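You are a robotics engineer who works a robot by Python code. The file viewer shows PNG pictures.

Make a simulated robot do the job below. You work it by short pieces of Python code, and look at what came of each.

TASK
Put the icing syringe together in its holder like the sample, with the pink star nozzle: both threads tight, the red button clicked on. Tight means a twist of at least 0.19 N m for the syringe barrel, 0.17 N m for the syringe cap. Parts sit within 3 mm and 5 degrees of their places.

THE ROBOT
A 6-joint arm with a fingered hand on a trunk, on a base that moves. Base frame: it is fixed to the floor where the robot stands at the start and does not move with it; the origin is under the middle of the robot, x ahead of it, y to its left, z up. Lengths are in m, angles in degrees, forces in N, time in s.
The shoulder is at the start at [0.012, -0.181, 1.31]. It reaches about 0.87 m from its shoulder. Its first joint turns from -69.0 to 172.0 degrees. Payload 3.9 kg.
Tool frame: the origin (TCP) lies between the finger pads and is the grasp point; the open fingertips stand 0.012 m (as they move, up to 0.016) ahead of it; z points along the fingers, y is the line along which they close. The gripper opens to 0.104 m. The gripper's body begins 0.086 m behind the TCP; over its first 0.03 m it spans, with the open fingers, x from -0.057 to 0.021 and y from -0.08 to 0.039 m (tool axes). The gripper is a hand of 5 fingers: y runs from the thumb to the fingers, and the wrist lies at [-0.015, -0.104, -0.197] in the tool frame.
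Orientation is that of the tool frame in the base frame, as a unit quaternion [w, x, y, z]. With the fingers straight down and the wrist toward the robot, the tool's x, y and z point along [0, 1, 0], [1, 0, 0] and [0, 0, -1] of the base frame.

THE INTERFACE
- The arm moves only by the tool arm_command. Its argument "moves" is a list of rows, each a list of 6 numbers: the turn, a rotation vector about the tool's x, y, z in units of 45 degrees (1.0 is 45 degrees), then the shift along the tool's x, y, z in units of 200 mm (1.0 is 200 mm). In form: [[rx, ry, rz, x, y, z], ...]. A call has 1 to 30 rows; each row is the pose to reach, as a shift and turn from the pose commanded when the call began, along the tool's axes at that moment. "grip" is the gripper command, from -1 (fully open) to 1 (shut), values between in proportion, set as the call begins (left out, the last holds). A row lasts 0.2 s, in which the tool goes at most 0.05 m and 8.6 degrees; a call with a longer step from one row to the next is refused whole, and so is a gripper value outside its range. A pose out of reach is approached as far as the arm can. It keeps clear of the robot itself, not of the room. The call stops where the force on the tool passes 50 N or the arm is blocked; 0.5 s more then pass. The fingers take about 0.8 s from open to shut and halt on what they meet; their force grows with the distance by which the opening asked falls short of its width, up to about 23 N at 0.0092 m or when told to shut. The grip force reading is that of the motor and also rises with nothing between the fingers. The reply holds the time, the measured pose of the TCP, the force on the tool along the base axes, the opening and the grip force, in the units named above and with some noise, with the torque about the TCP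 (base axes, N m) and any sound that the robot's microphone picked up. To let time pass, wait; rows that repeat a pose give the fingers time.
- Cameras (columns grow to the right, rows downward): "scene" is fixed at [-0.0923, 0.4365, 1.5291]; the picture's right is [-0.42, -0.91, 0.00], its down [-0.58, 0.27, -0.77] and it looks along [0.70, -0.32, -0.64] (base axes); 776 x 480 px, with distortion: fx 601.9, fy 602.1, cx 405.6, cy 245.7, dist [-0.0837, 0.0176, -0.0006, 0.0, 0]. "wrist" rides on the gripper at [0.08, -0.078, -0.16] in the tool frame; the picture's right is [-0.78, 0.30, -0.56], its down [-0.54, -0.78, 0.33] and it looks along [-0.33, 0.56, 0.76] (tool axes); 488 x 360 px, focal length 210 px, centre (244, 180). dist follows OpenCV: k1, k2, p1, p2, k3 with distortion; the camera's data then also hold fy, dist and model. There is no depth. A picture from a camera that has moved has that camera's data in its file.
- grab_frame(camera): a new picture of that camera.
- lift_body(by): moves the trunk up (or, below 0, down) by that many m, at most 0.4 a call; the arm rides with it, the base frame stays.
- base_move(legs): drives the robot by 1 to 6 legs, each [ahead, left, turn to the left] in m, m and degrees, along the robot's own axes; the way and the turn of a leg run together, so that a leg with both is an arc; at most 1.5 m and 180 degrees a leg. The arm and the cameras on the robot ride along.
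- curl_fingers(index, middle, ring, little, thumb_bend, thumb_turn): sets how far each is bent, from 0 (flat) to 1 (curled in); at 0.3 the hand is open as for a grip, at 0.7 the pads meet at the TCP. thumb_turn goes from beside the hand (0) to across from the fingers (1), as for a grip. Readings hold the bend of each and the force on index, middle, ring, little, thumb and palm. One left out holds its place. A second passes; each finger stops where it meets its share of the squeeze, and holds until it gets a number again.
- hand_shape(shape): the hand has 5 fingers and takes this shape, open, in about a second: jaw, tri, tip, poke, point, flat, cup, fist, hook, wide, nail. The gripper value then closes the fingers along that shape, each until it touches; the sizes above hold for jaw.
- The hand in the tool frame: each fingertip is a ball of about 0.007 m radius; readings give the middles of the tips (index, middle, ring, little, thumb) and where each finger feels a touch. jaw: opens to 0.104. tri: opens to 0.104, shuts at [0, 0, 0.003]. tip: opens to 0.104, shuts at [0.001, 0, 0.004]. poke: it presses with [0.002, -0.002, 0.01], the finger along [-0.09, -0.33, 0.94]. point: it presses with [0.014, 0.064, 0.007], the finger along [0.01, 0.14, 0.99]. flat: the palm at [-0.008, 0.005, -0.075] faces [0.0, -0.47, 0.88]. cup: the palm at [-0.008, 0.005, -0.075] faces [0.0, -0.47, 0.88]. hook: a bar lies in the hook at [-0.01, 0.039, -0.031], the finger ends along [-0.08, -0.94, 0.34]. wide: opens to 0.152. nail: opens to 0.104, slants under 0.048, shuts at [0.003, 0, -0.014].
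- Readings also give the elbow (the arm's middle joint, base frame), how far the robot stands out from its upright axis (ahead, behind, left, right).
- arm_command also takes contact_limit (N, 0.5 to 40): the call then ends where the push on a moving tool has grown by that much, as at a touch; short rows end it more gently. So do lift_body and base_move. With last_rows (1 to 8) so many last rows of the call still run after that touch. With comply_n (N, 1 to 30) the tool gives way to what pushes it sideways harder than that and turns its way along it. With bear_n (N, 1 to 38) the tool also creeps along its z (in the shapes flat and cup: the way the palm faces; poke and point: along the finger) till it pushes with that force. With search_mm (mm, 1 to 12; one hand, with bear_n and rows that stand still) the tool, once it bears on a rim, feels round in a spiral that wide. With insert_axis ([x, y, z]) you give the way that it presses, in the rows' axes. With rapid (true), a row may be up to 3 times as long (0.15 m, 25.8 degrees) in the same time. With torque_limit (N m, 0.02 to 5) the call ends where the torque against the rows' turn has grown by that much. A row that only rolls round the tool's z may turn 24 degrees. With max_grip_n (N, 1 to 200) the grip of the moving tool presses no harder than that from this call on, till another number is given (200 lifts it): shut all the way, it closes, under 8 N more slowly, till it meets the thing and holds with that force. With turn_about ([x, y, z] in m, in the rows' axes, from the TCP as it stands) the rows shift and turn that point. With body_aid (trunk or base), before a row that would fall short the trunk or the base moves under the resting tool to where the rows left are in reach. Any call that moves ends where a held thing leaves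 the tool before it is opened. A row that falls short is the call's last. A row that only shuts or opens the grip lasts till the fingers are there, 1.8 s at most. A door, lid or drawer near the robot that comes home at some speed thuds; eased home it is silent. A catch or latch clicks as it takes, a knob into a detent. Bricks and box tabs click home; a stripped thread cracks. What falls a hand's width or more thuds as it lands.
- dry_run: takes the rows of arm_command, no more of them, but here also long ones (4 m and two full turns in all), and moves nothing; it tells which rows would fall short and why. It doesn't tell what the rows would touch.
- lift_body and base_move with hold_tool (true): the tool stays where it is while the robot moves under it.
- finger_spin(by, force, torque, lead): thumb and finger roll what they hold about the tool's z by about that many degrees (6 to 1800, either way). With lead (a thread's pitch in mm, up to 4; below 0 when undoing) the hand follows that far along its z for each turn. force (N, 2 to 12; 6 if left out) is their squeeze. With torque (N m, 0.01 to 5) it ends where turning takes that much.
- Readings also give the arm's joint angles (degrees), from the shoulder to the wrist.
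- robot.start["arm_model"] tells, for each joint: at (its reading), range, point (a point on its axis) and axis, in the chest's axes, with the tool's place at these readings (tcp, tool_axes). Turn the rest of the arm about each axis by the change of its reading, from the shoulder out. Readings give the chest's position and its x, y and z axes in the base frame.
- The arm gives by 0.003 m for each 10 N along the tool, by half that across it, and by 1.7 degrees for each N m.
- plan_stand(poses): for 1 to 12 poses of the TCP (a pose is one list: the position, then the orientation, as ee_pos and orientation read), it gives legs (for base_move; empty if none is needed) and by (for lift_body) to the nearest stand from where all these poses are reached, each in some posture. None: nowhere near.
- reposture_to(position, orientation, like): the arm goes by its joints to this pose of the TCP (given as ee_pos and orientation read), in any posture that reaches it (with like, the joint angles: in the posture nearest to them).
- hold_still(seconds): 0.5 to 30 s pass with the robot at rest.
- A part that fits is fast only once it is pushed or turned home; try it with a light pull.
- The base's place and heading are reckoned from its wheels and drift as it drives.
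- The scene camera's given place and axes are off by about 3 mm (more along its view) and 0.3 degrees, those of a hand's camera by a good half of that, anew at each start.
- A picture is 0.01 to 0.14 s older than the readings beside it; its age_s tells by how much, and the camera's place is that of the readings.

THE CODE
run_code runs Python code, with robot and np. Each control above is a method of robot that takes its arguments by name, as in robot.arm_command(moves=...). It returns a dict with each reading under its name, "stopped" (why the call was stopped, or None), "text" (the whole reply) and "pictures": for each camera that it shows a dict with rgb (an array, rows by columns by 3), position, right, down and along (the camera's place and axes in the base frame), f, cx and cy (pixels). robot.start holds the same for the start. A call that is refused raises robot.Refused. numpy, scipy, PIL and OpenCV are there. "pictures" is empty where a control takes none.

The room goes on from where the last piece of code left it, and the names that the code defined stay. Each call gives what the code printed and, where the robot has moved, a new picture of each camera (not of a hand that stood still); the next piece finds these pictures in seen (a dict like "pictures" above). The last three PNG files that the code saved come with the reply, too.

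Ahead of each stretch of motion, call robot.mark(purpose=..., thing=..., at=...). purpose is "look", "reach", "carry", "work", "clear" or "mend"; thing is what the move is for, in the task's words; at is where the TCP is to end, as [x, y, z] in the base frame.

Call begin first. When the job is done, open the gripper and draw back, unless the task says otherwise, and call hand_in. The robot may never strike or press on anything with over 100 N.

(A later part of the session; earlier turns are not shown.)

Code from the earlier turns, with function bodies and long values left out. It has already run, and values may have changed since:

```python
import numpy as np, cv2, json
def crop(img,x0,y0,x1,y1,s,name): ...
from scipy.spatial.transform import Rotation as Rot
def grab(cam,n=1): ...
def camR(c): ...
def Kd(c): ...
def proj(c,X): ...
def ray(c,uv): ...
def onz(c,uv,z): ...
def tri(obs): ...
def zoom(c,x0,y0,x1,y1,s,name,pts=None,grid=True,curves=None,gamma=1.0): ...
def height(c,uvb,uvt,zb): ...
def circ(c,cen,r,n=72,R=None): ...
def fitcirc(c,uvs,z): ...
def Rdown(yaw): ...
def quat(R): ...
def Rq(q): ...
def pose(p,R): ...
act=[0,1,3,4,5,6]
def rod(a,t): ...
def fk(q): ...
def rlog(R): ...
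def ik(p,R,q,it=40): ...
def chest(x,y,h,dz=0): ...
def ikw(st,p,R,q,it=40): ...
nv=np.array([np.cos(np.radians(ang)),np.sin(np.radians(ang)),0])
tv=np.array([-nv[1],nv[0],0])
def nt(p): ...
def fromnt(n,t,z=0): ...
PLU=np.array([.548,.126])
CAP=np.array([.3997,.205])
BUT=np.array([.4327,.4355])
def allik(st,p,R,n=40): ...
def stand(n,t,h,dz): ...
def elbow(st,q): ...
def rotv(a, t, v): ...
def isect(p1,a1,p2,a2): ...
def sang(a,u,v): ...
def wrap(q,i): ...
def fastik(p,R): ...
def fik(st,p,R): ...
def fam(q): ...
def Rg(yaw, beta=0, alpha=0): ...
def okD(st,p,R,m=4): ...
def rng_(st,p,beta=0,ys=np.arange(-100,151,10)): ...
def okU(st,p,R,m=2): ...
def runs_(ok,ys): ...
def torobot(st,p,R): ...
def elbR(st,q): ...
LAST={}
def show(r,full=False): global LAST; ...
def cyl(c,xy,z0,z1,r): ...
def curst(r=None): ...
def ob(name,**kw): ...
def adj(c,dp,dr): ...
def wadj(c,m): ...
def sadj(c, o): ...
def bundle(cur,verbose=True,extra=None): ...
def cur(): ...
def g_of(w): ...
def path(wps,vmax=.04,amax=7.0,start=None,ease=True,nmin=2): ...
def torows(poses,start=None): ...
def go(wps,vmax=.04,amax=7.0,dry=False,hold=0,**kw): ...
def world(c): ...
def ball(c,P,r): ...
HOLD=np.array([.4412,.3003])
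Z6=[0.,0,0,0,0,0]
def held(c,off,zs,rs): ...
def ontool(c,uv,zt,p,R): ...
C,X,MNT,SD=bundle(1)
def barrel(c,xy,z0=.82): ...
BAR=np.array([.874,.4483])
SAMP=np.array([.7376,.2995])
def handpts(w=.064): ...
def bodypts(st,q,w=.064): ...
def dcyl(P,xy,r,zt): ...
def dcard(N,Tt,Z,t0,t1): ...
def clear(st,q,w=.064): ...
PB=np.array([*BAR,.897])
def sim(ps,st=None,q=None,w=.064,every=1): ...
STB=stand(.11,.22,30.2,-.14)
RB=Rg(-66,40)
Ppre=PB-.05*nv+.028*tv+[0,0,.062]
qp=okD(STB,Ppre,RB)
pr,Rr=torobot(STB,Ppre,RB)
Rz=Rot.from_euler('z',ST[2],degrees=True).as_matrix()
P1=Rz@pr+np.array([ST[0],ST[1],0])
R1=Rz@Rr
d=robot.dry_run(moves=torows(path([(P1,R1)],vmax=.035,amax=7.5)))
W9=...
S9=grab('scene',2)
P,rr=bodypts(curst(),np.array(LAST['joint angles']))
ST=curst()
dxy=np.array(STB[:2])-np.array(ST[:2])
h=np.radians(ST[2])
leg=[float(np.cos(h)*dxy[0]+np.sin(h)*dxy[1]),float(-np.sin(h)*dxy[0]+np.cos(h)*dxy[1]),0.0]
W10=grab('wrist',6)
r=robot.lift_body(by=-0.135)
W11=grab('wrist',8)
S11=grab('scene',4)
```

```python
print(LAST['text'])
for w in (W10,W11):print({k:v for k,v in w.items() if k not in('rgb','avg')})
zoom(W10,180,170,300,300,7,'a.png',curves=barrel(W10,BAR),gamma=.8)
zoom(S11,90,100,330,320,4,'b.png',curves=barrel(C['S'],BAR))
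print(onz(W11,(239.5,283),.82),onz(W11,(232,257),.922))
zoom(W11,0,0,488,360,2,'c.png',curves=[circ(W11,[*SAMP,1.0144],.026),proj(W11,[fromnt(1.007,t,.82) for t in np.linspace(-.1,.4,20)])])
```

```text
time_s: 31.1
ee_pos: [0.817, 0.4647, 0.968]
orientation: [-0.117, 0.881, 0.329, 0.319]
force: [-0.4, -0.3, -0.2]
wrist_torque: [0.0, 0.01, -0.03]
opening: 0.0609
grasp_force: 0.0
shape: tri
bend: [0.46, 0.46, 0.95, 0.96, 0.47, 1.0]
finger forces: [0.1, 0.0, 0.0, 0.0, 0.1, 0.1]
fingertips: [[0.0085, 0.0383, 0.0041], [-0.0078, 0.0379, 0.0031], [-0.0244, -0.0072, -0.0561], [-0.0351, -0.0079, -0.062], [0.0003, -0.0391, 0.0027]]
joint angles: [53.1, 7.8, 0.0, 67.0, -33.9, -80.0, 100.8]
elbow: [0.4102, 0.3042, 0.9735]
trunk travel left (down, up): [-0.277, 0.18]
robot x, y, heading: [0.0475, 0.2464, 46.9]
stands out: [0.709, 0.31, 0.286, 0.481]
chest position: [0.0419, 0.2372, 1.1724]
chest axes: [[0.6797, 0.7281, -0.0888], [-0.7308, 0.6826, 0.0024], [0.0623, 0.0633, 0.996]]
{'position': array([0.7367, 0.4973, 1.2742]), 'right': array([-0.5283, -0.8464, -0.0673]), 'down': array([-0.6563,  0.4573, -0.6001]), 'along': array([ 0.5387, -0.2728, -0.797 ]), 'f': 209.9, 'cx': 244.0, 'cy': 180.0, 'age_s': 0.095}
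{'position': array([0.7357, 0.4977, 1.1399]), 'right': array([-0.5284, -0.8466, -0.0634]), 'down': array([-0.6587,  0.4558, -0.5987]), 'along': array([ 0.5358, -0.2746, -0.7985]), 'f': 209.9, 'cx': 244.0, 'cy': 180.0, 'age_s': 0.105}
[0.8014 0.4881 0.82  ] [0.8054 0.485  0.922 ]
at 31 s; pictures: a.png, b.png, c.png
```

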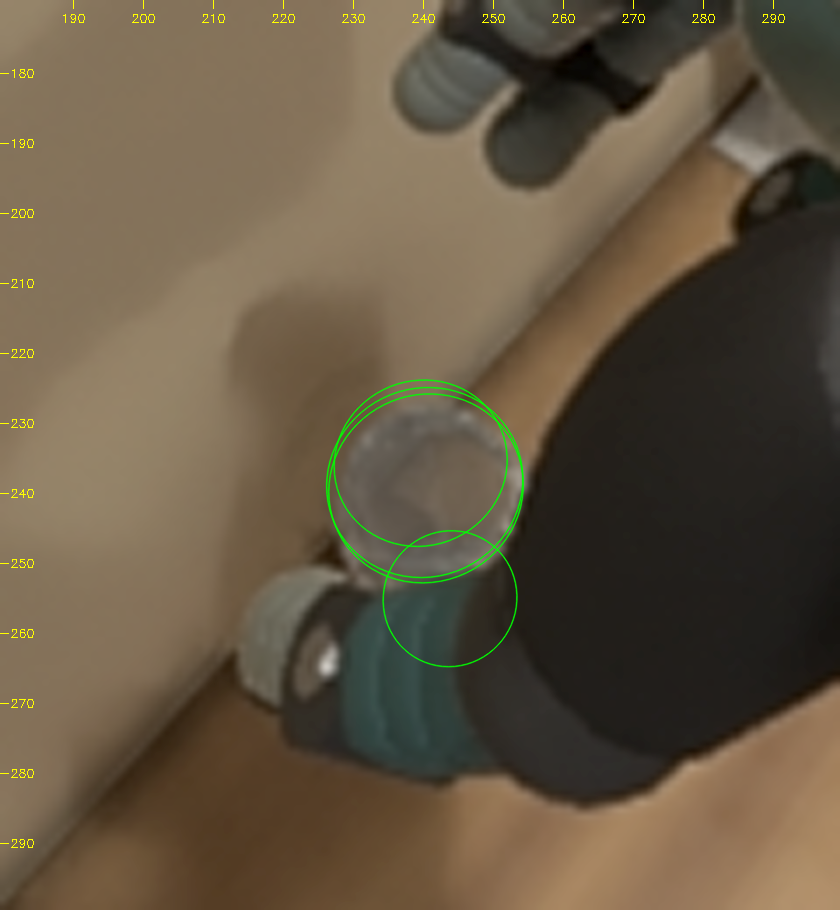

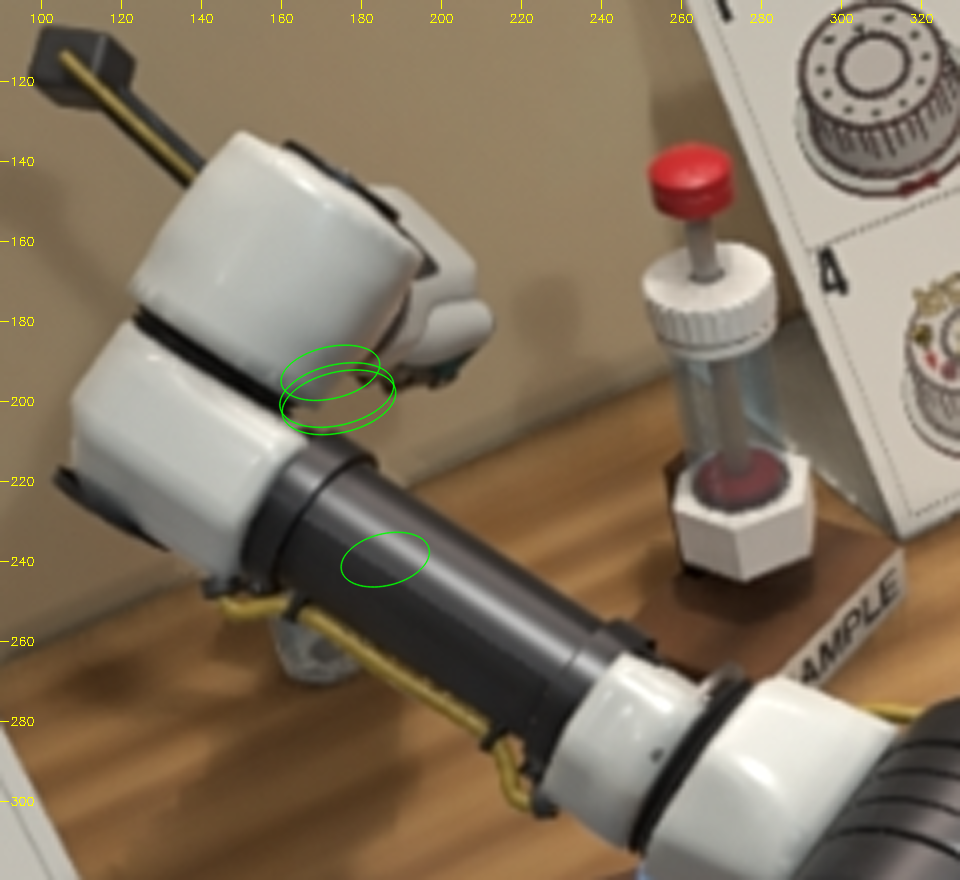

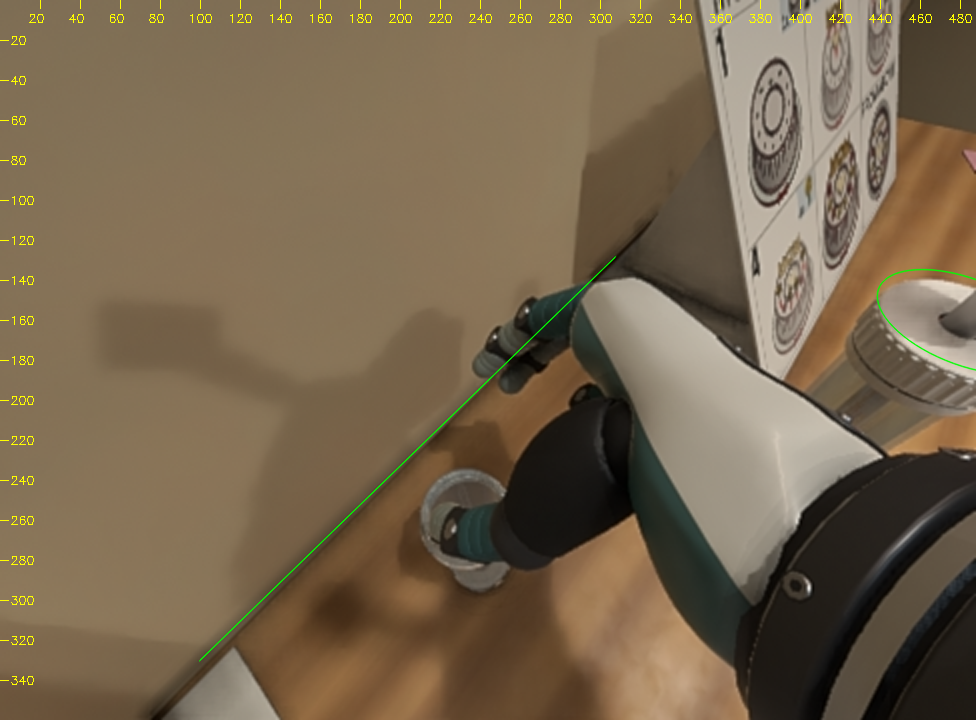

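```python
def chest(x,y,h,dz=0):
    Rz=Rot.from_euler('z',h,degrees=True).as_matrix()
    return np.array([x,y,0])+Rz@CHp+np.array([0,0,dz]),Rz@CHR
def setchest(r=None):
    global CHp,CHR
    r=r or LAST;x,y,h=r['robot x, y, heading'];Rz=Rot.from_euler('z',h,degrees=True).as_matrix()
    CHp=Rz.T@(np.array(r['chest position'])-[x,y,0]);M=Rz.T@np.array(r['chest axes']).T;u,s,vt=np.linalg.svd(M);CHR=u@vt
def curst(r=None):
    r=r or LAST;setchest(r);x,y,h=r['robot x, y, heading'];return (x,y,h,0)
ST=curst();print(CHp,ikw(ST,*cur(),LAST['joint angles']),LAST['joint angles'])
print('top',fitcirc(W11,[(232,234),(210.2,256),(217,240.5),(247,239.5),(252.5,246)],.928))
print('inner',fitcirc(W11,[(233,240.8),(215,258),(221,245),(245,244)],.928))
print('flange',fitcirc(W11,[(231,284.5),(213,271.5),(220,280),(241,282.3)],.913))
print('bottom',fitcirc(W11,[(239.5,295.7),(227,286),(254.3,285),(232,293),(249,292.5)],.82))
BAR=np.array([.803,.4865])
zoom(W11,195,220,275,305,12,'a.png',curves=barrel(W11,BAR),gamma=.8)
zoom(W11,195,220,275,305,12,'b.png',gamma=.8)
print(nt(BAR))
for yaw in (-50,-40,-30,-20,-10,0):
    for z in (.896,.96):
        q=okD(ST,[*BAR,z],Rg(yaw));print(yaw,z,None if q is None else (q[act].round().astype(int).tolist(),{k:v for k,v in clear(ST,q).items() if v<80}))
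```

```text
[-0.0105 -0.0022  1.1724] (array([ 53.062 ,   8.1996,   0.    ,  66.7878, -33.4743, -79.6542,
       100.7684]), np.float64(1.8185189668014553e-05)) [53.1, 7.8, 0.0, 67.0, -33.9, -80.0, 100.8]
top (array([0.8051, 0.4844, 0.928 ]), np.float64(0.022171483812708493), np.float64(0.0003578870585745769))
inner (array([0.8019, 0.4851, 0.928 ]), np.float64(0.01826330441857142), np.float64(0.0004957184772318123))
flange (array([0.8048, 0.485 , 0.913 ]), np.float64(0.023259478013905942), np.float64(0.0002329462588680116))
bottom (array([0.8048, 0.4843, 0.82  ]), np.float64(0.020665179946223345), np.float64(8.158839878692412e-05))
[0.9081 0.2384]
-50 0.896 None
-50 0.96 None
-40 0.896 ([74, 6, 23, -32, -77, 68], {'wall': 42, 'cardL': 8, 'table': 65})
-40 0.96 ([77, 6, 29, -31, -84, 64], {'wall': 43, 'cardL': 38})
-30 0.896 ([68, 7, 36, -27, -77, 56], {'wall': 39, 'cardL': 27, 'table': 65})
-30 0.96 ([72, 7, 39, -27, -84, 52], {'wall': 39, 'cardL': 56})
-20 0.896 ([64, 8, 43, -21, -76, 44], {'wall': 37, 'cardL': 46, 'table': 65})
-20 0.96 ([69, 9, 47, -21, -83, 42], {'wall': 38, 'cardL': 74})
-10 0.896 ([62, 10, 49, -15, -75, 34], {'wall': 37, 'samp': 71, 'cardL': 65, 'table': 65, 'hold': 71})
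-10 0.96 ([67, 10, 51, -14, -82, 30], {'wall': 37})
0 0.896 ([61, 12, 52, -7, -74, 22], {'wall': 35, 'samp': 54, 'table': 65, 'hold': 67})
0 0.96 ([66, 12, 55, -7, -81, 20], {'wall': 34})
at 31 s; pictures: a.png, b.png
```

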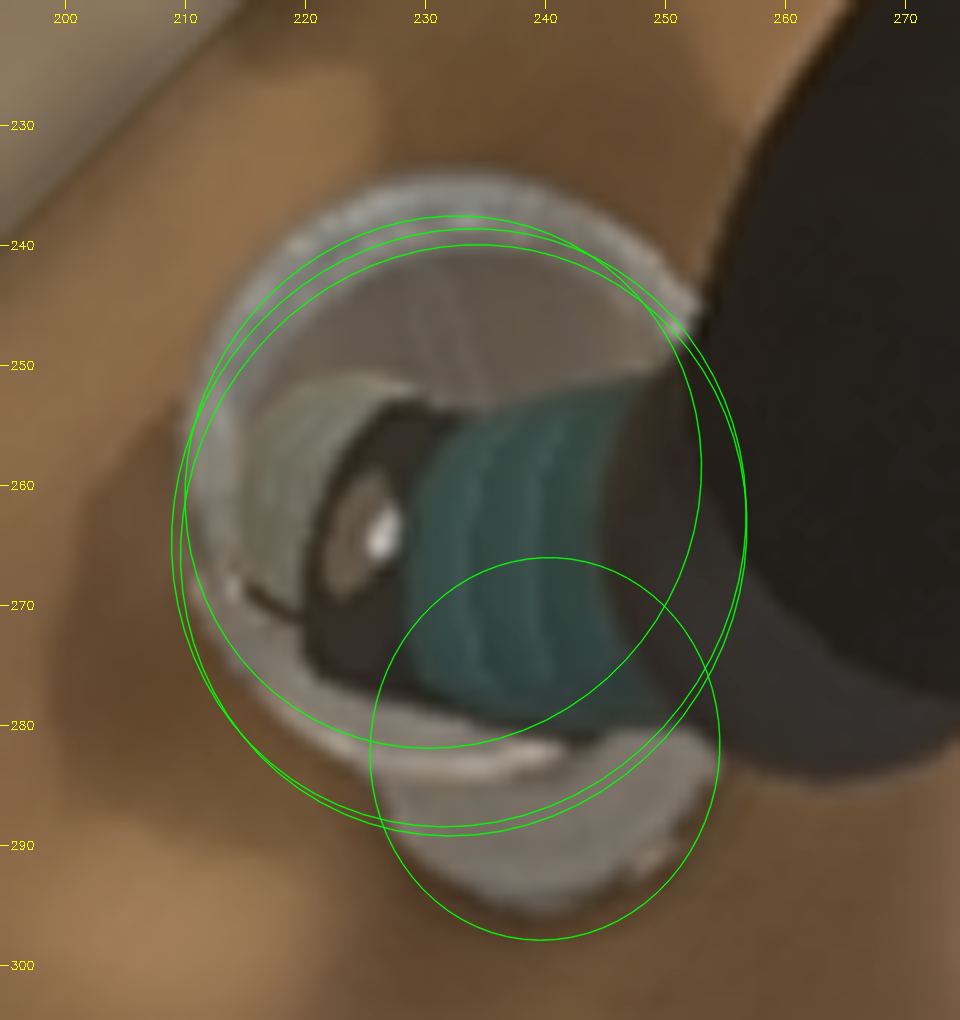

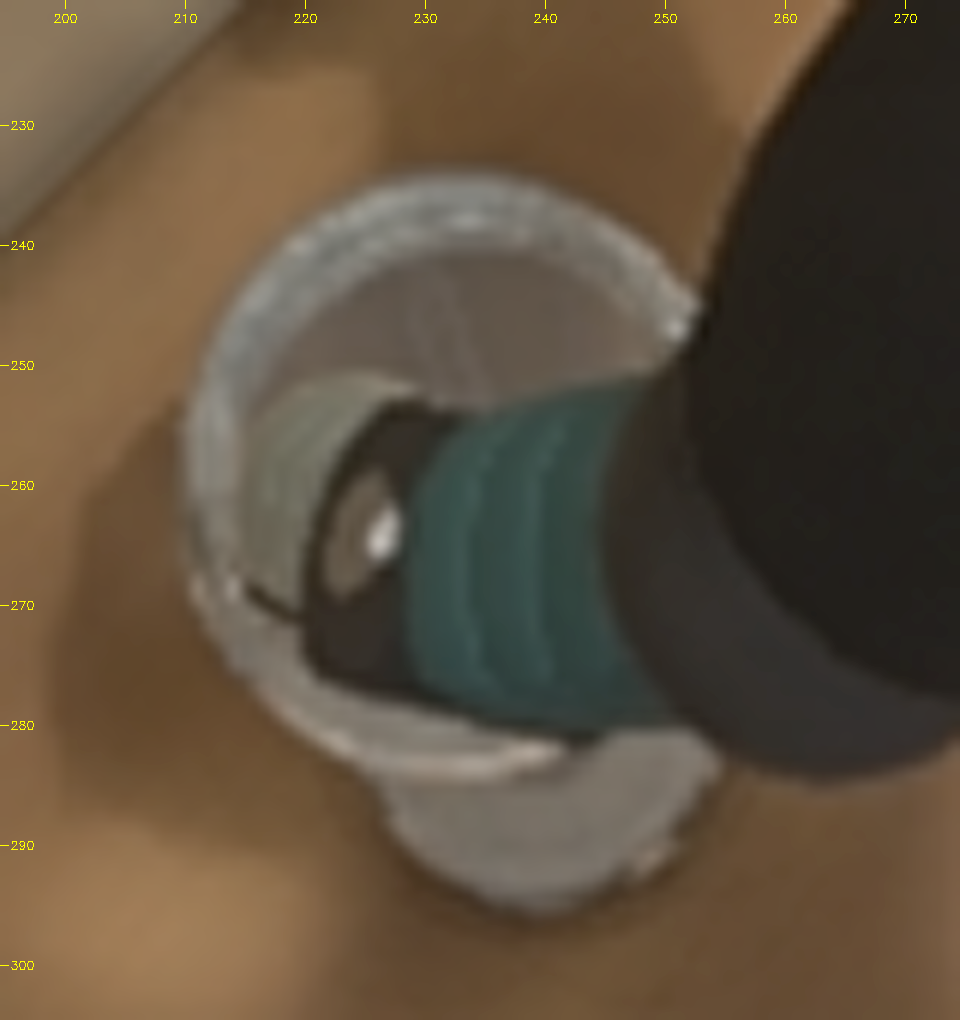

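```python
BAR=np.array([.8049,.4845]);RB=Rg(-8)
wp=[([*BAR,.962],Rg(-18,5)),([*BAR,.950],RB)]
sim(path(wp,vmax=.02,amax=7.5),every=2)
d=robot.dry_run(moves=torows(path(wp+[([*BAR,.895],RB)],vmax=.02,amax=7.5)));print(d['text'])
if 'every row is in reach' in d['text']:
    robot.mark(purpose='reach',thing='syringe barrel',at=[*BAR.tolist(),.897])
    r=go(wp,vmax=.02,amax=7.5,grip=g_of(.068))
    W12=grab('wrist',8)
    zoom(W12,140,160,290,300,7,'a.png',curves=barrel(W12,BAR),gamma=.8)
    zoom(W12,140,160,290,300,7,'b.png',gamma=.8)
```

```text
0 [0.816 0.466 0.968] [53, 9, 67, -32, -80, 96]  {'wall': 63, 'samp': 48, 'hold': 30}
2 [0.813 0.471 0.966] [55, 10, 66, -26, -81, 80]  {'wall': 56, 'samp': 57, 'hold': 40}
4 [0.81  0.476 0.965] [58, 10, 64, -21, -82, 65]  {'wall': 49, 'hold': 55}
6 [0.807 0.481 0.963] [62, 11, 59, -17, -83, 50]  {'wall': 41}
8 [0.805 0.484 0.958] [66, 11, 53, -14, -82, 36]  {'wall': 36}
10 [0.805 0.484 0.95 ] [66, 11, 52, -13, -81, 29]  {'wall': 35}
every row is in reach
fingertips at the last pose, as now bent (base frame): [[0.844, 0.499, 0.888], [0.847, 0.482, 0.888], [0.804, 0.459, 0.948], [0.805, 0.448, 0.954], [0.769, 0.479, 0.889]]
{'time_s': 33.9, 'stopped': None, 'ee_pos': [0.8085, 0.4832, 0.9462], 'orientation': [0.001, 0.653, 0.757, -0.001], 'force': [0.3, 0.2, 0.0], 'wrist_torque': [0.03, 0.0, -0.01], 'opening': 0.0673, 'grasp_force': 0.0, 'finger forces': [0.1, 0.0, 0.0, 0.0, 0.0, 0.0], 'joint angles': [65.7, 10.5, 0.0, 52.4, -13.1, -81.1, 29.0], 'robot x, y, heading': [0.0474, 0.2464, 46.9], 'trunk travel left (down, up)': [-0.277, 0.18]}
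at 34 s; pictures: scene, wrist, a.png, b.png
```

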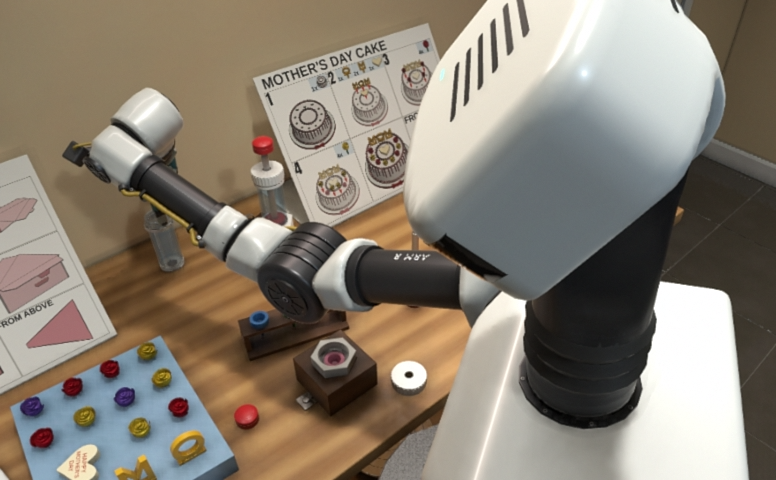

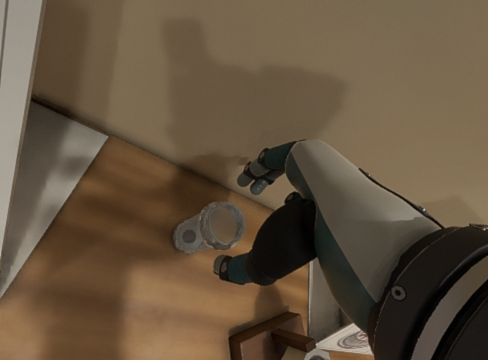

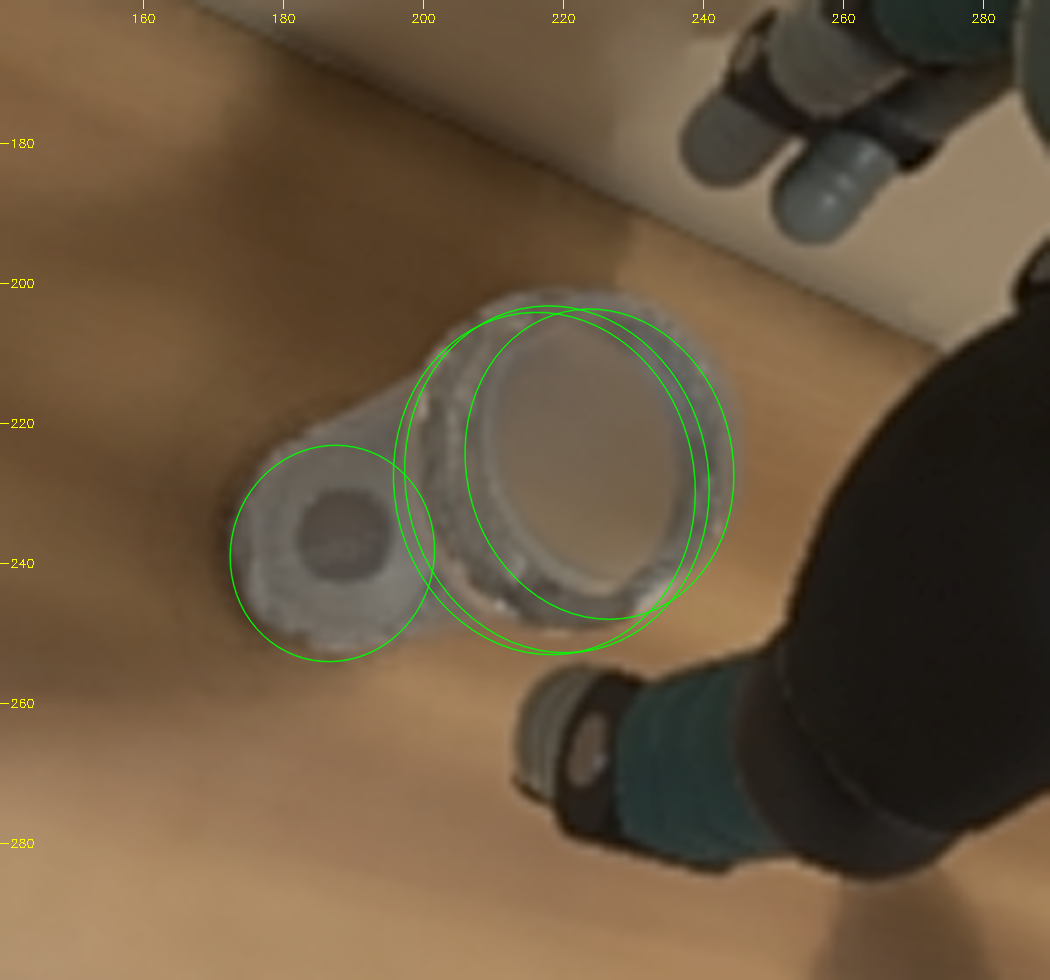

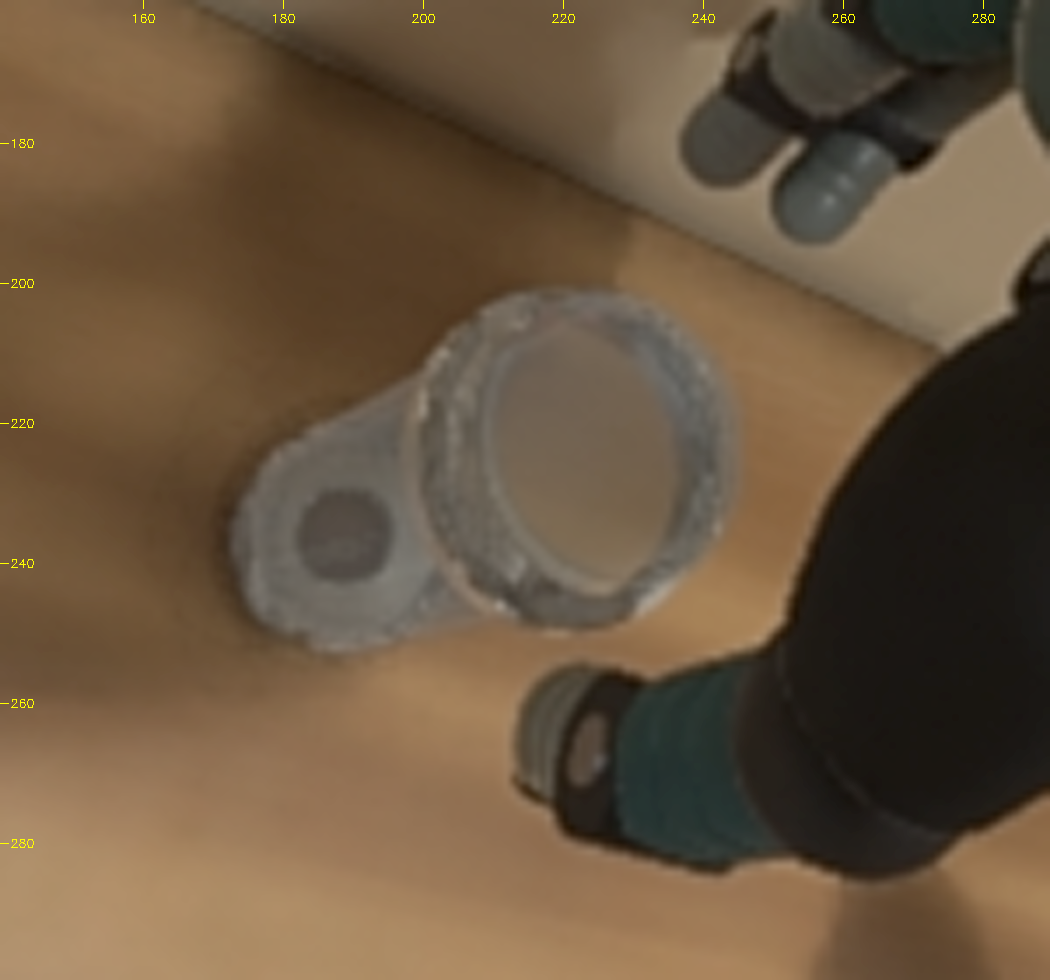

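```python
MLOG=[]
def logm(r):
    if 'wrist' in r.get('pictures',{}):
        c=r['pictures']['wrist'];R=Rq(r['orientation']);MLOG.append((R.T@(np.array(c['position'])-r['ee_pos']),camR(c)@R))
logm(robot.start);logm(LAST)
for m in MLOG:print(m)
print(LAST['pictures']['wrist']['position'],W12['position'])
print('top',fitcirc(W12,[(245.3,224),(224,200.6),(206,222),(226,245.3),(239,207.5),(239,241)],.928))
print('hole',onz(W12,(188.6,236),.823),fitcirc(W12,[(182,236),(195.3,236),(188.6,229.3),(188.6,242.8)],.823))
print('bottom',fitcirc(W12,[(172.3,237),(187,253),(176,247.5),(177,226.5),(196,250.5)],.82))
print('flange',fitcirc(W12,[(197.3,224),(202,238),(207,245),(218,200.6),(201,211)],.914))
print(tri([(W12,(225.6,223)),(W11,(231.5,256.5))]), tri([(W12,(187.7,237)),(W11,(240,280))]))
```

```text
(array([ 0.0789, -0.0764, -0.1614]), array([[-0.7758,  0.298 , -0.5562],
       [-0.5351, -0.7778,  0.3296],
       [-0.3344,  0.5534,  0.7629]]))
Traceback (most recent call last):
  File "code40", line 8, in <module>
    print(LAST['pictures']['wrist']['position'],W12['position'])
          ~~~~~~~~~~~~~~~~^^^^^^^^^
KeyError: 'wrist'
at 34 s; pictures: none, as the robot has not moved
```

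```python
p,R=cur();print(R.T@(W12['position']-p))
print('top',fitcirc(W12,[(245.3,224),(224,200.6),(206,222),(226,245.3),(239,207.5),(239,241)],.928))
print('hole',onz(W12,(188.6,236),.823),fitcirc(W12,[(182,236),(195.3,236),(188.6,229.3),(188.6,242.8)],.823))
print('bottom',fitcirc(W12,[(172.3,237),(187,253),(176,247.5),(177,226.5),(196,250.5)],.82))
print('flange',fitcirc(W12,[(197.3,224),(202,238),(207,245),(218,200.6),(201,211)],.914))
print(tri([(W12,(225.6,223)),(W11,(231.5,256.5))]), tri([(W12,(187.7,237)),(W11,(240,280))]))
```

```text
[ 0.0805 -0.0786 -0.162 ]
top (array([0.8072, 0.4857, 0.928 ]), np.float64(0.02202017742374396), np.float64(0.00019763477767834048))
hole [0.8071 0.4857 0.823 ] (array([0.8073, 0.4855, 0.823 ]), np.float64(0.00915836206512702), np.float64(0.00019819161040763623))
bottom (array([0.807 , 0.4847, 0.82  ]), np.float64(0.021342115254416552), np.float64(0.0003995852474513381))
flange (array([0.8079, 0.4853, 0.914 ]), np.float64(0.025284610125910455), np.float64(0.00046136891376745773))
(array([0.8052, 0.4859, 0.9273]), [array([-0.17,  0.89]), array([-0.73, -0.49])]) (array([0.804 , 0.486 , 0.8247]), [array([-0.15,  0.64]), array([-0.5 , -0.37])])
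at 34 s; pictures: none, as the robot has not moved
```

```python
MR=np.array([[-0.7765,0.2976,-0.5554],[-0.5353,-0.7766,0.3323],[-0.3325,0.5553,0.7623]])*.7+.3*MLOG[0][1]
u,s,vt=np.linalg.svd(MR);MR=u@vt;MP=np.array([.0795,-.0777,-.1605])
def tcp_of(c):
    M=camR(c).T@MR;u,s,vt=np.linalg.svd(M);R=u@vt
    return np.array(c['position'])-R@MP,R
def cur():
    return tcp_of(robot.grab_frame(camera='wrist')['pictures']['wrist'])
print(cur(),LAST['ee_pos'],Rq(LAST['orientation']))
BAR=np.array([.8072,.4855])
pb=np.array([*BAR,.896])-RB@np.array([.0008,.001,0])
robot.mark(purpose='reach',thing='syringe barrel',at=pb.tolist())
r=go([(pb+[0,0,.035],RB),(pb,RB)],vmax=.015,contact_limit=4);print(pb,cur()[0])
W13=grab('wrist',8)
zoom(W13,160,150,300,290,7,'a.png',curves=barrel(W13,BAR),gamma=.8)
```

```text
(array([0.8079, 0.4842, 0.9479]), array([[-0.1479,  0.989 ,  0.0025],
       [ 0.989 ,  0.1479, -0.003 ],
       [-0.0033,  0.002 , -1.    ]])) [0.8085, 0.4832, 0.9462] [[-0.1467  0.9892  0.0002]
 [ 0.9892  0.1467 -0.0028]
 [-0.0028 -0.0002 -1.    ]]
{'time_s': 36.5, 'stopped': None, 'ee_pos': [0.8053, 0.4845, 0.8952], 'orientation': [0.0, 0.654, 0.757, 0.0], 'force': [0.8, -0.3, 0.1], 'wrist_torque': [-0.02, 0.03, -0.03], 'opening': 0.0673, 'grasp_force': 0.1, 'finger forces': [0.0, 0.0, 0.2, 0.1, 0.0, 0.0], 'joint angles': [61.4, 10.1, 0.0, 50.7, -13.4, -75.4, 31.3], 'robot x, y, heading': [0.0474, 0.2464, 46.9], 'trunk travel left (down, up)': [-0.277, 0.18]}
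[0.8063 0.4846 0.896 ] [0.8057 0.4863 0.8961]
at 36 s; pictures: scene, wrist, a.png
```

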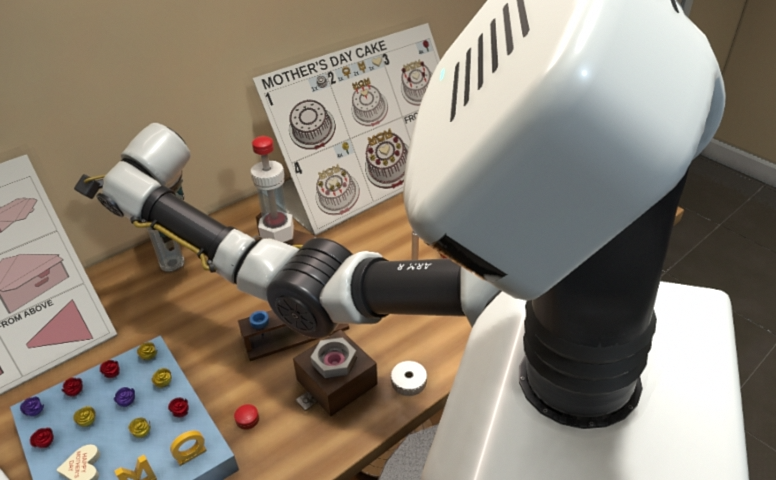

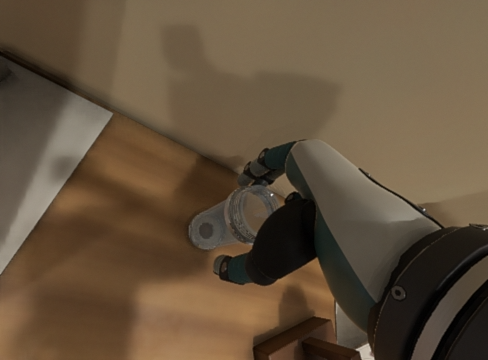

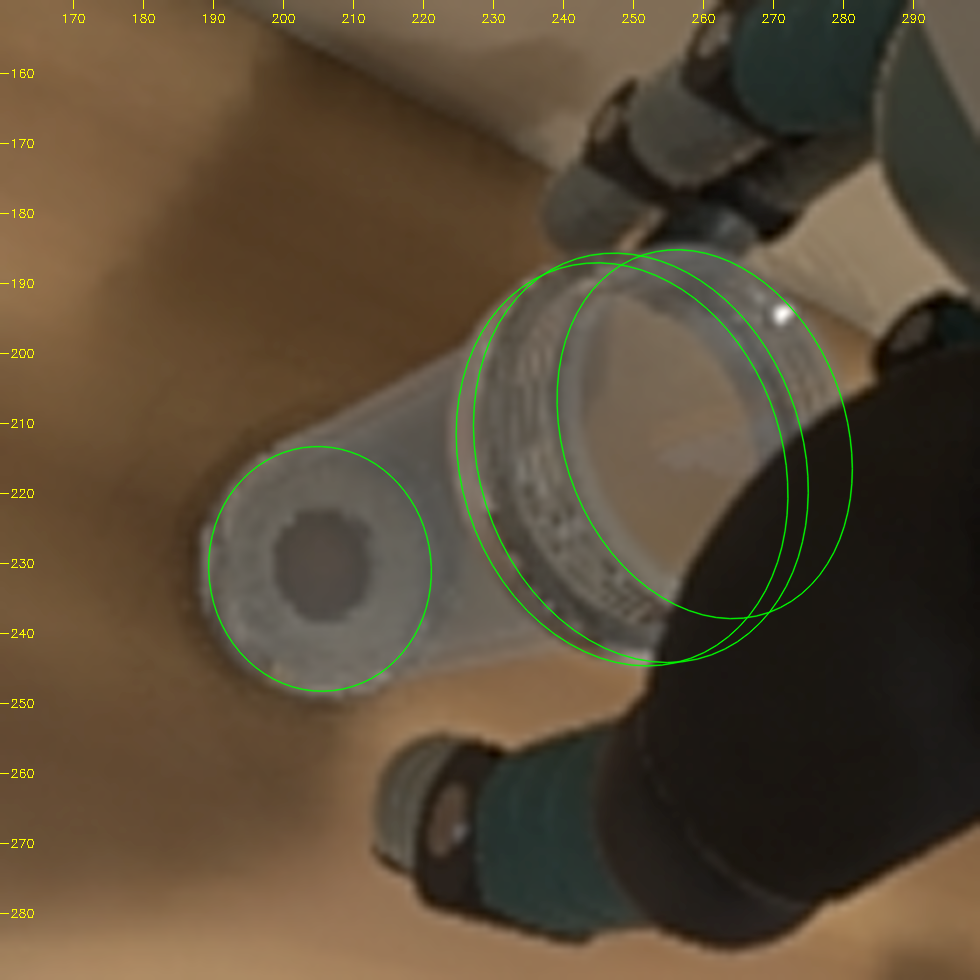

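```python
robot.mark(purpose='reach',thing='syringe barrel',at=pb.tolist())
r=robot.arm_command(moves=[Z6],grip=1,max_grip_n=14);show(r);print(r['fingertips'],r.get('touch'))
W14=grab('wrist',8)
zoom(W14,160,150,300,290,7,'a.png',curves=barrel(W14,BAR),gamma=.8)
```

```text
{'time_s': 38.2, 'stopped': None, 'ee_pos': [0.8055, 0.4843, 0.8949], 'orientation': [0.0, 0.654, 0.757, 0.0], 'force': [-0.2, -0.1, -0.5], 'wrist_torque': [0.02, 0.03, 0.01], 'opening': 0.0334, 'grasp_force': 9.7, 'finger forces': [3.7, 4.4, 0.0, 0.0, 8.1, 0.0], 'joint angles': [61.4, 10.2, 0.0, 50.6, -13.4, -75.4, 31.3], 'robot x, y, heading': [0.0474, 0.2464, 46.9], 'trunk travel left (down, up)': [-0.277, 0.18]}
[[0.0087, 0.0229, 0.0037], [-0.0084, 0.0219, 0.004], [-0.0255, -0.0067, -0.0574], [-0.0371, -0.0079, -0.0639], [0.0002, -0.0275, 0.003]] [[0.0063, 0.0175, 0.0044], [-0.0069, 0.0169, 0.0041], None, None, [0.0016, -0.0224, 0.0036]]
at 38 s; pictures: scene, wrist, a.png
```

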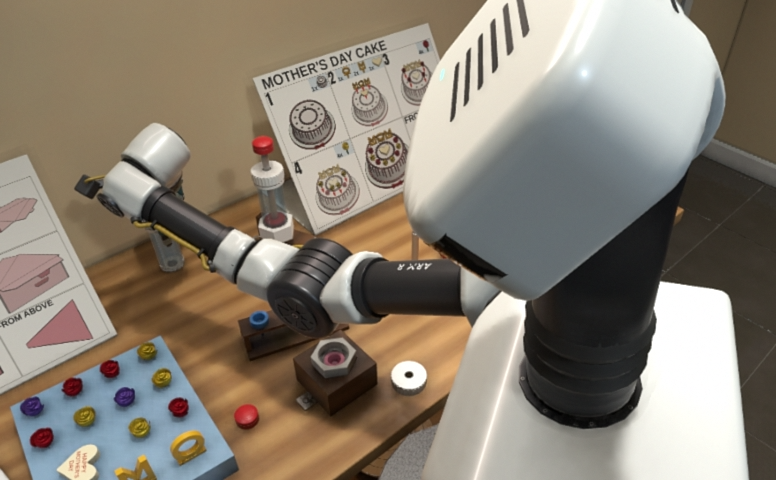

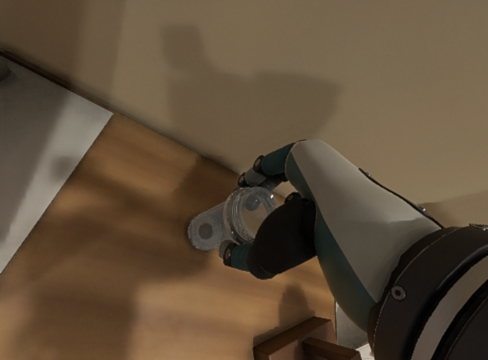

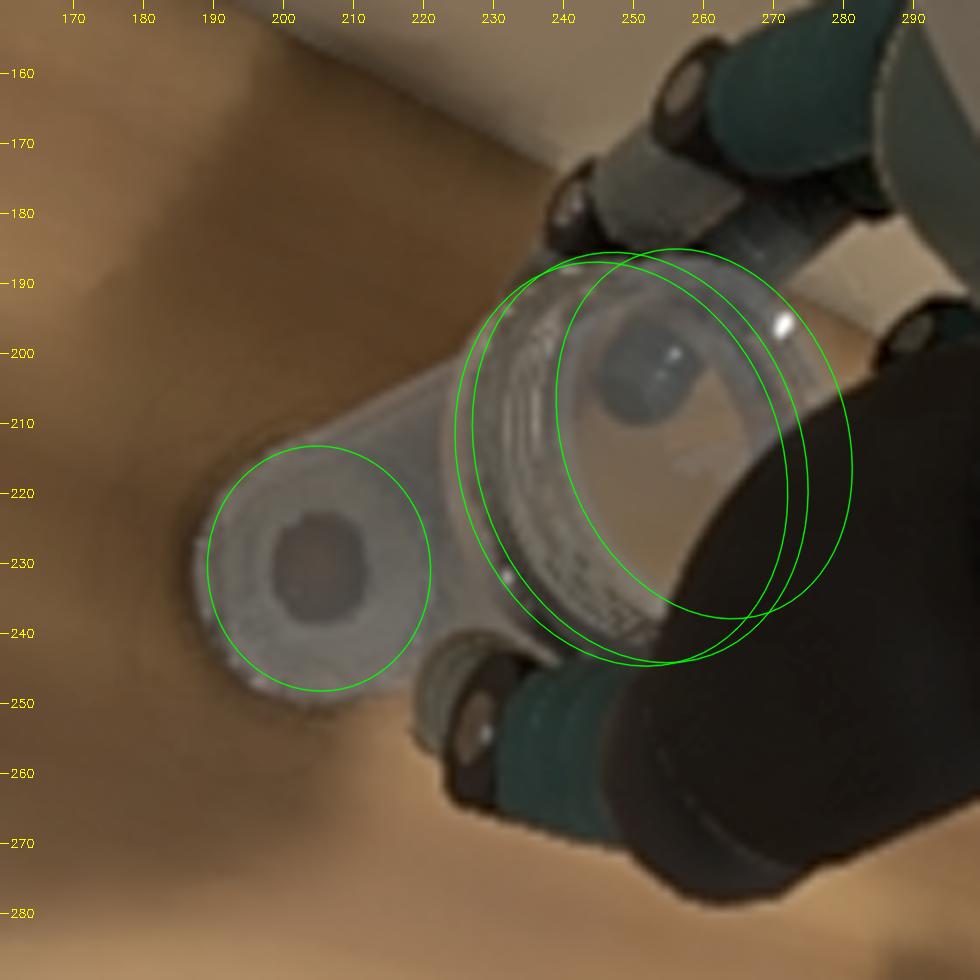

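```python
p,R=cur();PBAR_GRIP=p.copy()
robot.mark(purpose='carry',thing='syringe barrel',at=[*HOLD.tolist(),.962])
r=go([(p+[0,0,.015],R),(p+[0,0,.03]-.03*nv,R)],vmax=.014)
r=robot.lift_body(by=0.165);show(r);print(r['fingertips'],r.get('touch'),r['chest position'],r['chest axes'])
ST=curst()
for n,t,h in [(-.06,.19,30.4),(-.07,.22,30.4),(-.09,.2,30.4),(-.08,.24,30.4),(-.05,.16,30.4),(-.08,.17,30.4)]:
    st=stand(n,t,h,0);print((n,t,h))
    for nm,pp in [('h.96',[*HOLD,.955]),('h1.05',[*HOLD,1.05]),('h1.125',[*HOLD,1.125]),('plu',[*PLU,.95]),('plu hi',[*PLU,1.1]),('cap',[*CAP,.83]),('but',[*BUT,.83])]:
        print('   ',nm,rng_(st,pp),end='')
    print()
```

```text
{'time_s': 39.7, 'stopped': None, 'ee_pos': [0.7782, 0.4774, 0.9257], 'orientation': [0.001, 0.654, 0.757, 0.0], 'force': [0.2, 0.4, -1.1], 'wrist_torque': [-0.02, -0.05, 0.01], 'opening': 0.0329, 'grasp_force': 10.3, 'finger forces': [4.8, 5.3, 0.1, 0.0, 10.2, 0.1], 'joint angles': [57.7, 9.6, 0.0, 64.0, -13.3, -85.0, 29.8], 'robot x, y, heading': [0.0474, 0.2464, 46.9], 'trunk travel left (down, up)': [-0.277, 0.18]}
{'time_s': 42.2, 'stopped': None, 'ee_pos': [0.7772, 0.4766, 1.0883], 'orientation': [-0.003, 0.654, 0.757, 0.002], 'force': [0.0, 0.2, -0.7], 'wrist_torque': [0.02, 0.0, 0.0], 'opening': 0.0329, 'grasp_force': 10.3, 'finger forces': [4.8, 5.4, 0.0, 0.1, 10.0, 0.1], 'joint angles': [56.8, 8.9, 0.0, 54.9, -14.1, -79.8, 31.1], 'robot x, y, heading': [0.0474, 0.2464, 46.9], 'trunk travel left (down, up)': [-0.442, 0.015]}
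[[0.0087, 0.0229, 0.0037], [-0.0084, 0.0219, 0.004], [-0.0247, -0.006, -0.065], [-0.037, -0.006, -0.0708], [0.0002, -0.0272, 0.0031]] [[0.0074, 0.0171, 0.0035], [-0.0077, 0.0166, 0.0043], None, None, [0.0004, -0.0222, 0.0027]] [0.0287, 0.2203, 1.3391] [[0.6826, 0.7308, -0.0032], [-0.7308, 0.6826, 0.0027], [0.0042, 0.0005, 1.0]]
(-0.06, 0.19, 30.4)
    h.96 [(-70, 120)]    h1.05 [(-40, 110)]    h1.125 [(20, 100)]    plu [(-80, 120)]    plu hi [(-30, -10), (60, 100)]    cap [(-90, 140)]    but [(-50, 100)]
(-0.07, 0.22, 30.4)
    h.96 [(-70, 120)]    h1.05 [(-40, 110)]    h1.125 [(10, 100)]    plu [(-90, 110)]    plu hi [(-40, -30), (60, 100)]    cap [(-90, 140)]    but [(-60, 100)]
(-0.09, 0.2, 30.4)
    h.96 [(-80, 120)]    h1.05 [(-50, 110)]    h1.125 [(0, 100)]    plu [(-100, 100)]    plu hi [(-40, -10), (30, 90)]    cap [(-100, 140)]    but [(-40, 90)]
(-0.08, 0.24, 30.4)
    h.96 [(-70, 120)]    h1.05 [(-40, 110)]    h1.125 [(10, 100)]    plu [(-100, 100)]    plu hi [(-50, -30), (60, 90)]    cap [(-100, 140)]    but [(-60, 100)]
(-0.05, 0.16, 30.4)
    h.96 [(-70, 120)]    h1.05 [(-50, 110)]    h1.125 [(40, 100)]    plu [(-80, 120)]    plu hi [(-30, -10), (60, 100)]    cap [(-90, 140)]    but [(-50, 100)]
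(-0.08, 0.17, 30.4)
    h.96 [(-70, 120)]    h1.05 [(-50, 100)]    h1.125 [(-20, 100)]    plu [(-90, 110)]    plu hi [(-40, 10), (40, 100)]    cap [(-100, 140)]    but [(-40, 90)]
at 42 s; pictures: scene, wrist
```

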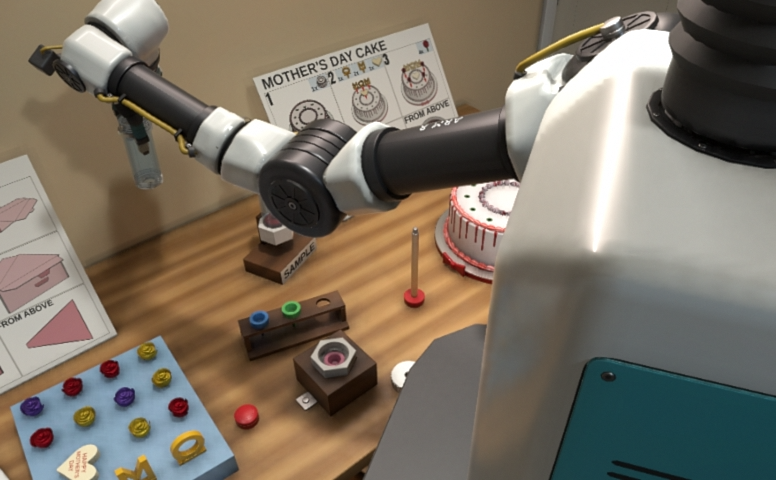

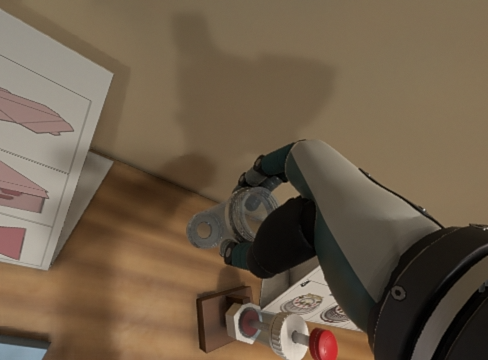

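```python
STW=stand(-.08,.19,30.4,0);ST=curst();dxy=np.array(STW[:2])-np.array(ST[:2]);h=np.radians(ST[2])
leg=[float(np.cos(h)*dxy[0]+np.sin(h)*dxy[1]),float(-np.sin(h)*dxy[0]+np.cos(h)*dxy[1]),0.0];print(leg)
print([clear(tuple(np.array(ST)*(1-s)+np.array(STW)*s),np.array(LAST['joint angles']),.04)['samp'] for s in np.linspace(0,1,6)])
robot.mark(purpose='carry',thing='syringe barrel',at=[*HOLD.tolist(),.962])
r=robot.base_move(legs=[leg]);show(r);print(nt(r['robot x, y, heading']))
W15=grab('wrist',8);S15=grab('scene',6)
zoom(W15,0,140,300,360,4,'a.png',curves=world(W15),gamma=.8)
```

```text
[-0.18515384018538272, 0.07061133235594678, 0.0]
[131, 106, 89, 83, 87, 101]
{'time_s': 44.5, 'stopped': None, 'ee_pos': [0.5972, 0.3913, 1.0892], 'orientation': [-0.004, 0.653, 0.757, 0.001], 'force': [0.3, -0.3, -1.4], 'wrist_torque': [0.01, -0.02, 0.02], 'opening': 0.0328, 'grasp_force': 11.4, 'finger forces': [4.2, 6.5, 0.1, 0.0, 10.3, 0.0], 'joint angles': [57.0, 8.9, 0.0, 54.6, -14.1, -79.8, 31.1], 'robot x, y, heading': [-0.1329, 0.1537, 47.2], 'trunk travel left (down, up)': [-0.441, 0.016]}
[-0.0838  0.1851]
at 45 s; pictures: scene, wrist, a.png
```

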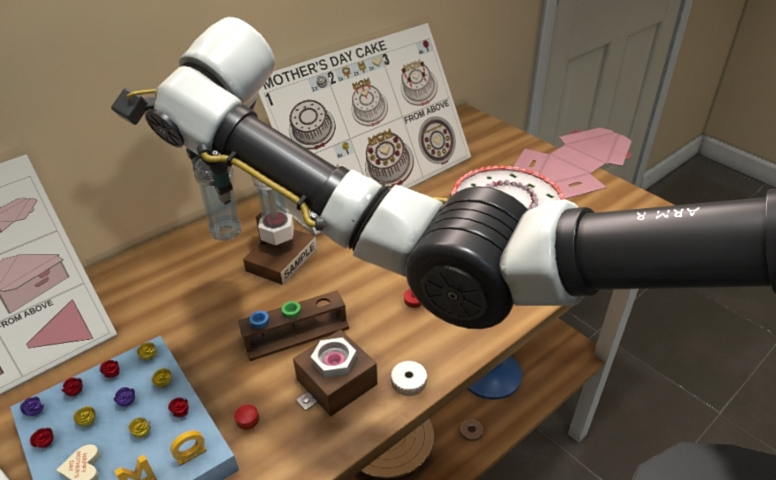

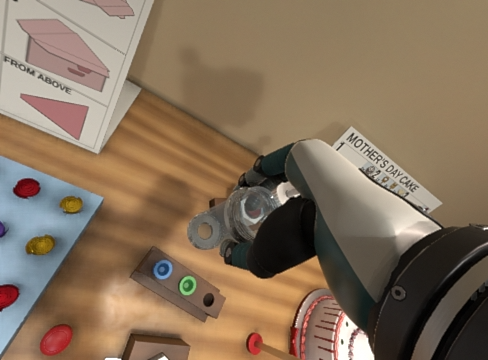

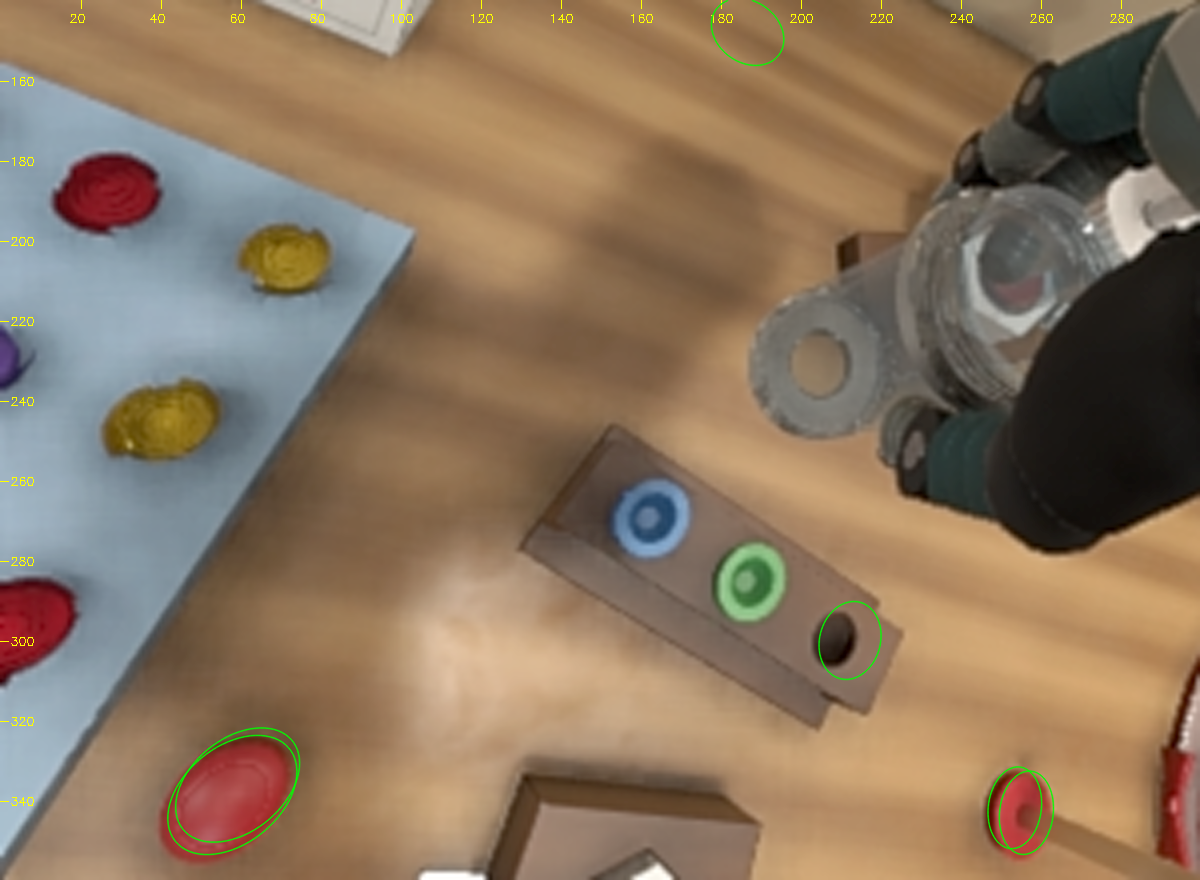

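```python
ST=curst()
p0,R0=cur()
def dry(poses):
    r=robot.dry_run(moves=torows(poses));print(r['text'].split('\nfingertips')[0]);return r
ps=[(np.array([*HOLD,1.0]),Rg(50)),(np.array([*HOLD,.972]),Rg(110))]+[(np.array([*HOLD,.955]),Rg(a)) for a in range(110,-81,-10)]
dry(ps)
q=okD(ST,*ps[1]);sim(ps[1:],q=q,w=.04,every=2)
```

```text
every row is in reach
0 [0.441 0.3   0.972] [33, 28, 79, 64, -106, -72]  {}
2 [0.441 0.3   0.955] [29, 29, 82, 63, -98, -64]  {'hold': 59}
4 [0.441 0.3   0.955] [21, 31, 93, 58, -87, -43]  {'hold': 59}
6 [0.441 0.3   0.955] [15, 29, 100, 45, -80, -22]  {'hold': 59}
8 [0.441 0.3   0.955] [12, 23, 105, 27, -79, -3]  {'hold': 59}
10 [0.441 0.3   0.955] [12, 16, 105, 8, -81, 14]  {'hold': 59}
12 [0.441 0.3   0.955] [15, 8, 102, -10, -84, 29]  {'hold': 59}
14 [0.441 0.3   0.955] [18, 3, 96, -25, -88, 45]  {'hold': 59}
16 [0.441 0.3   0.955] [23, 0, 87, -35, -95, 63]  {'hold': 59}
18 [0.441 0.3   0.955] [28, -2, 78, -40, -103, 81]  {'hold': 59}
20 [0.441 0.3   0.955] [35, -1, 67, -38, -112, 100]  {'hold': 59}
at 45 s; pictures: scene, wrist
```

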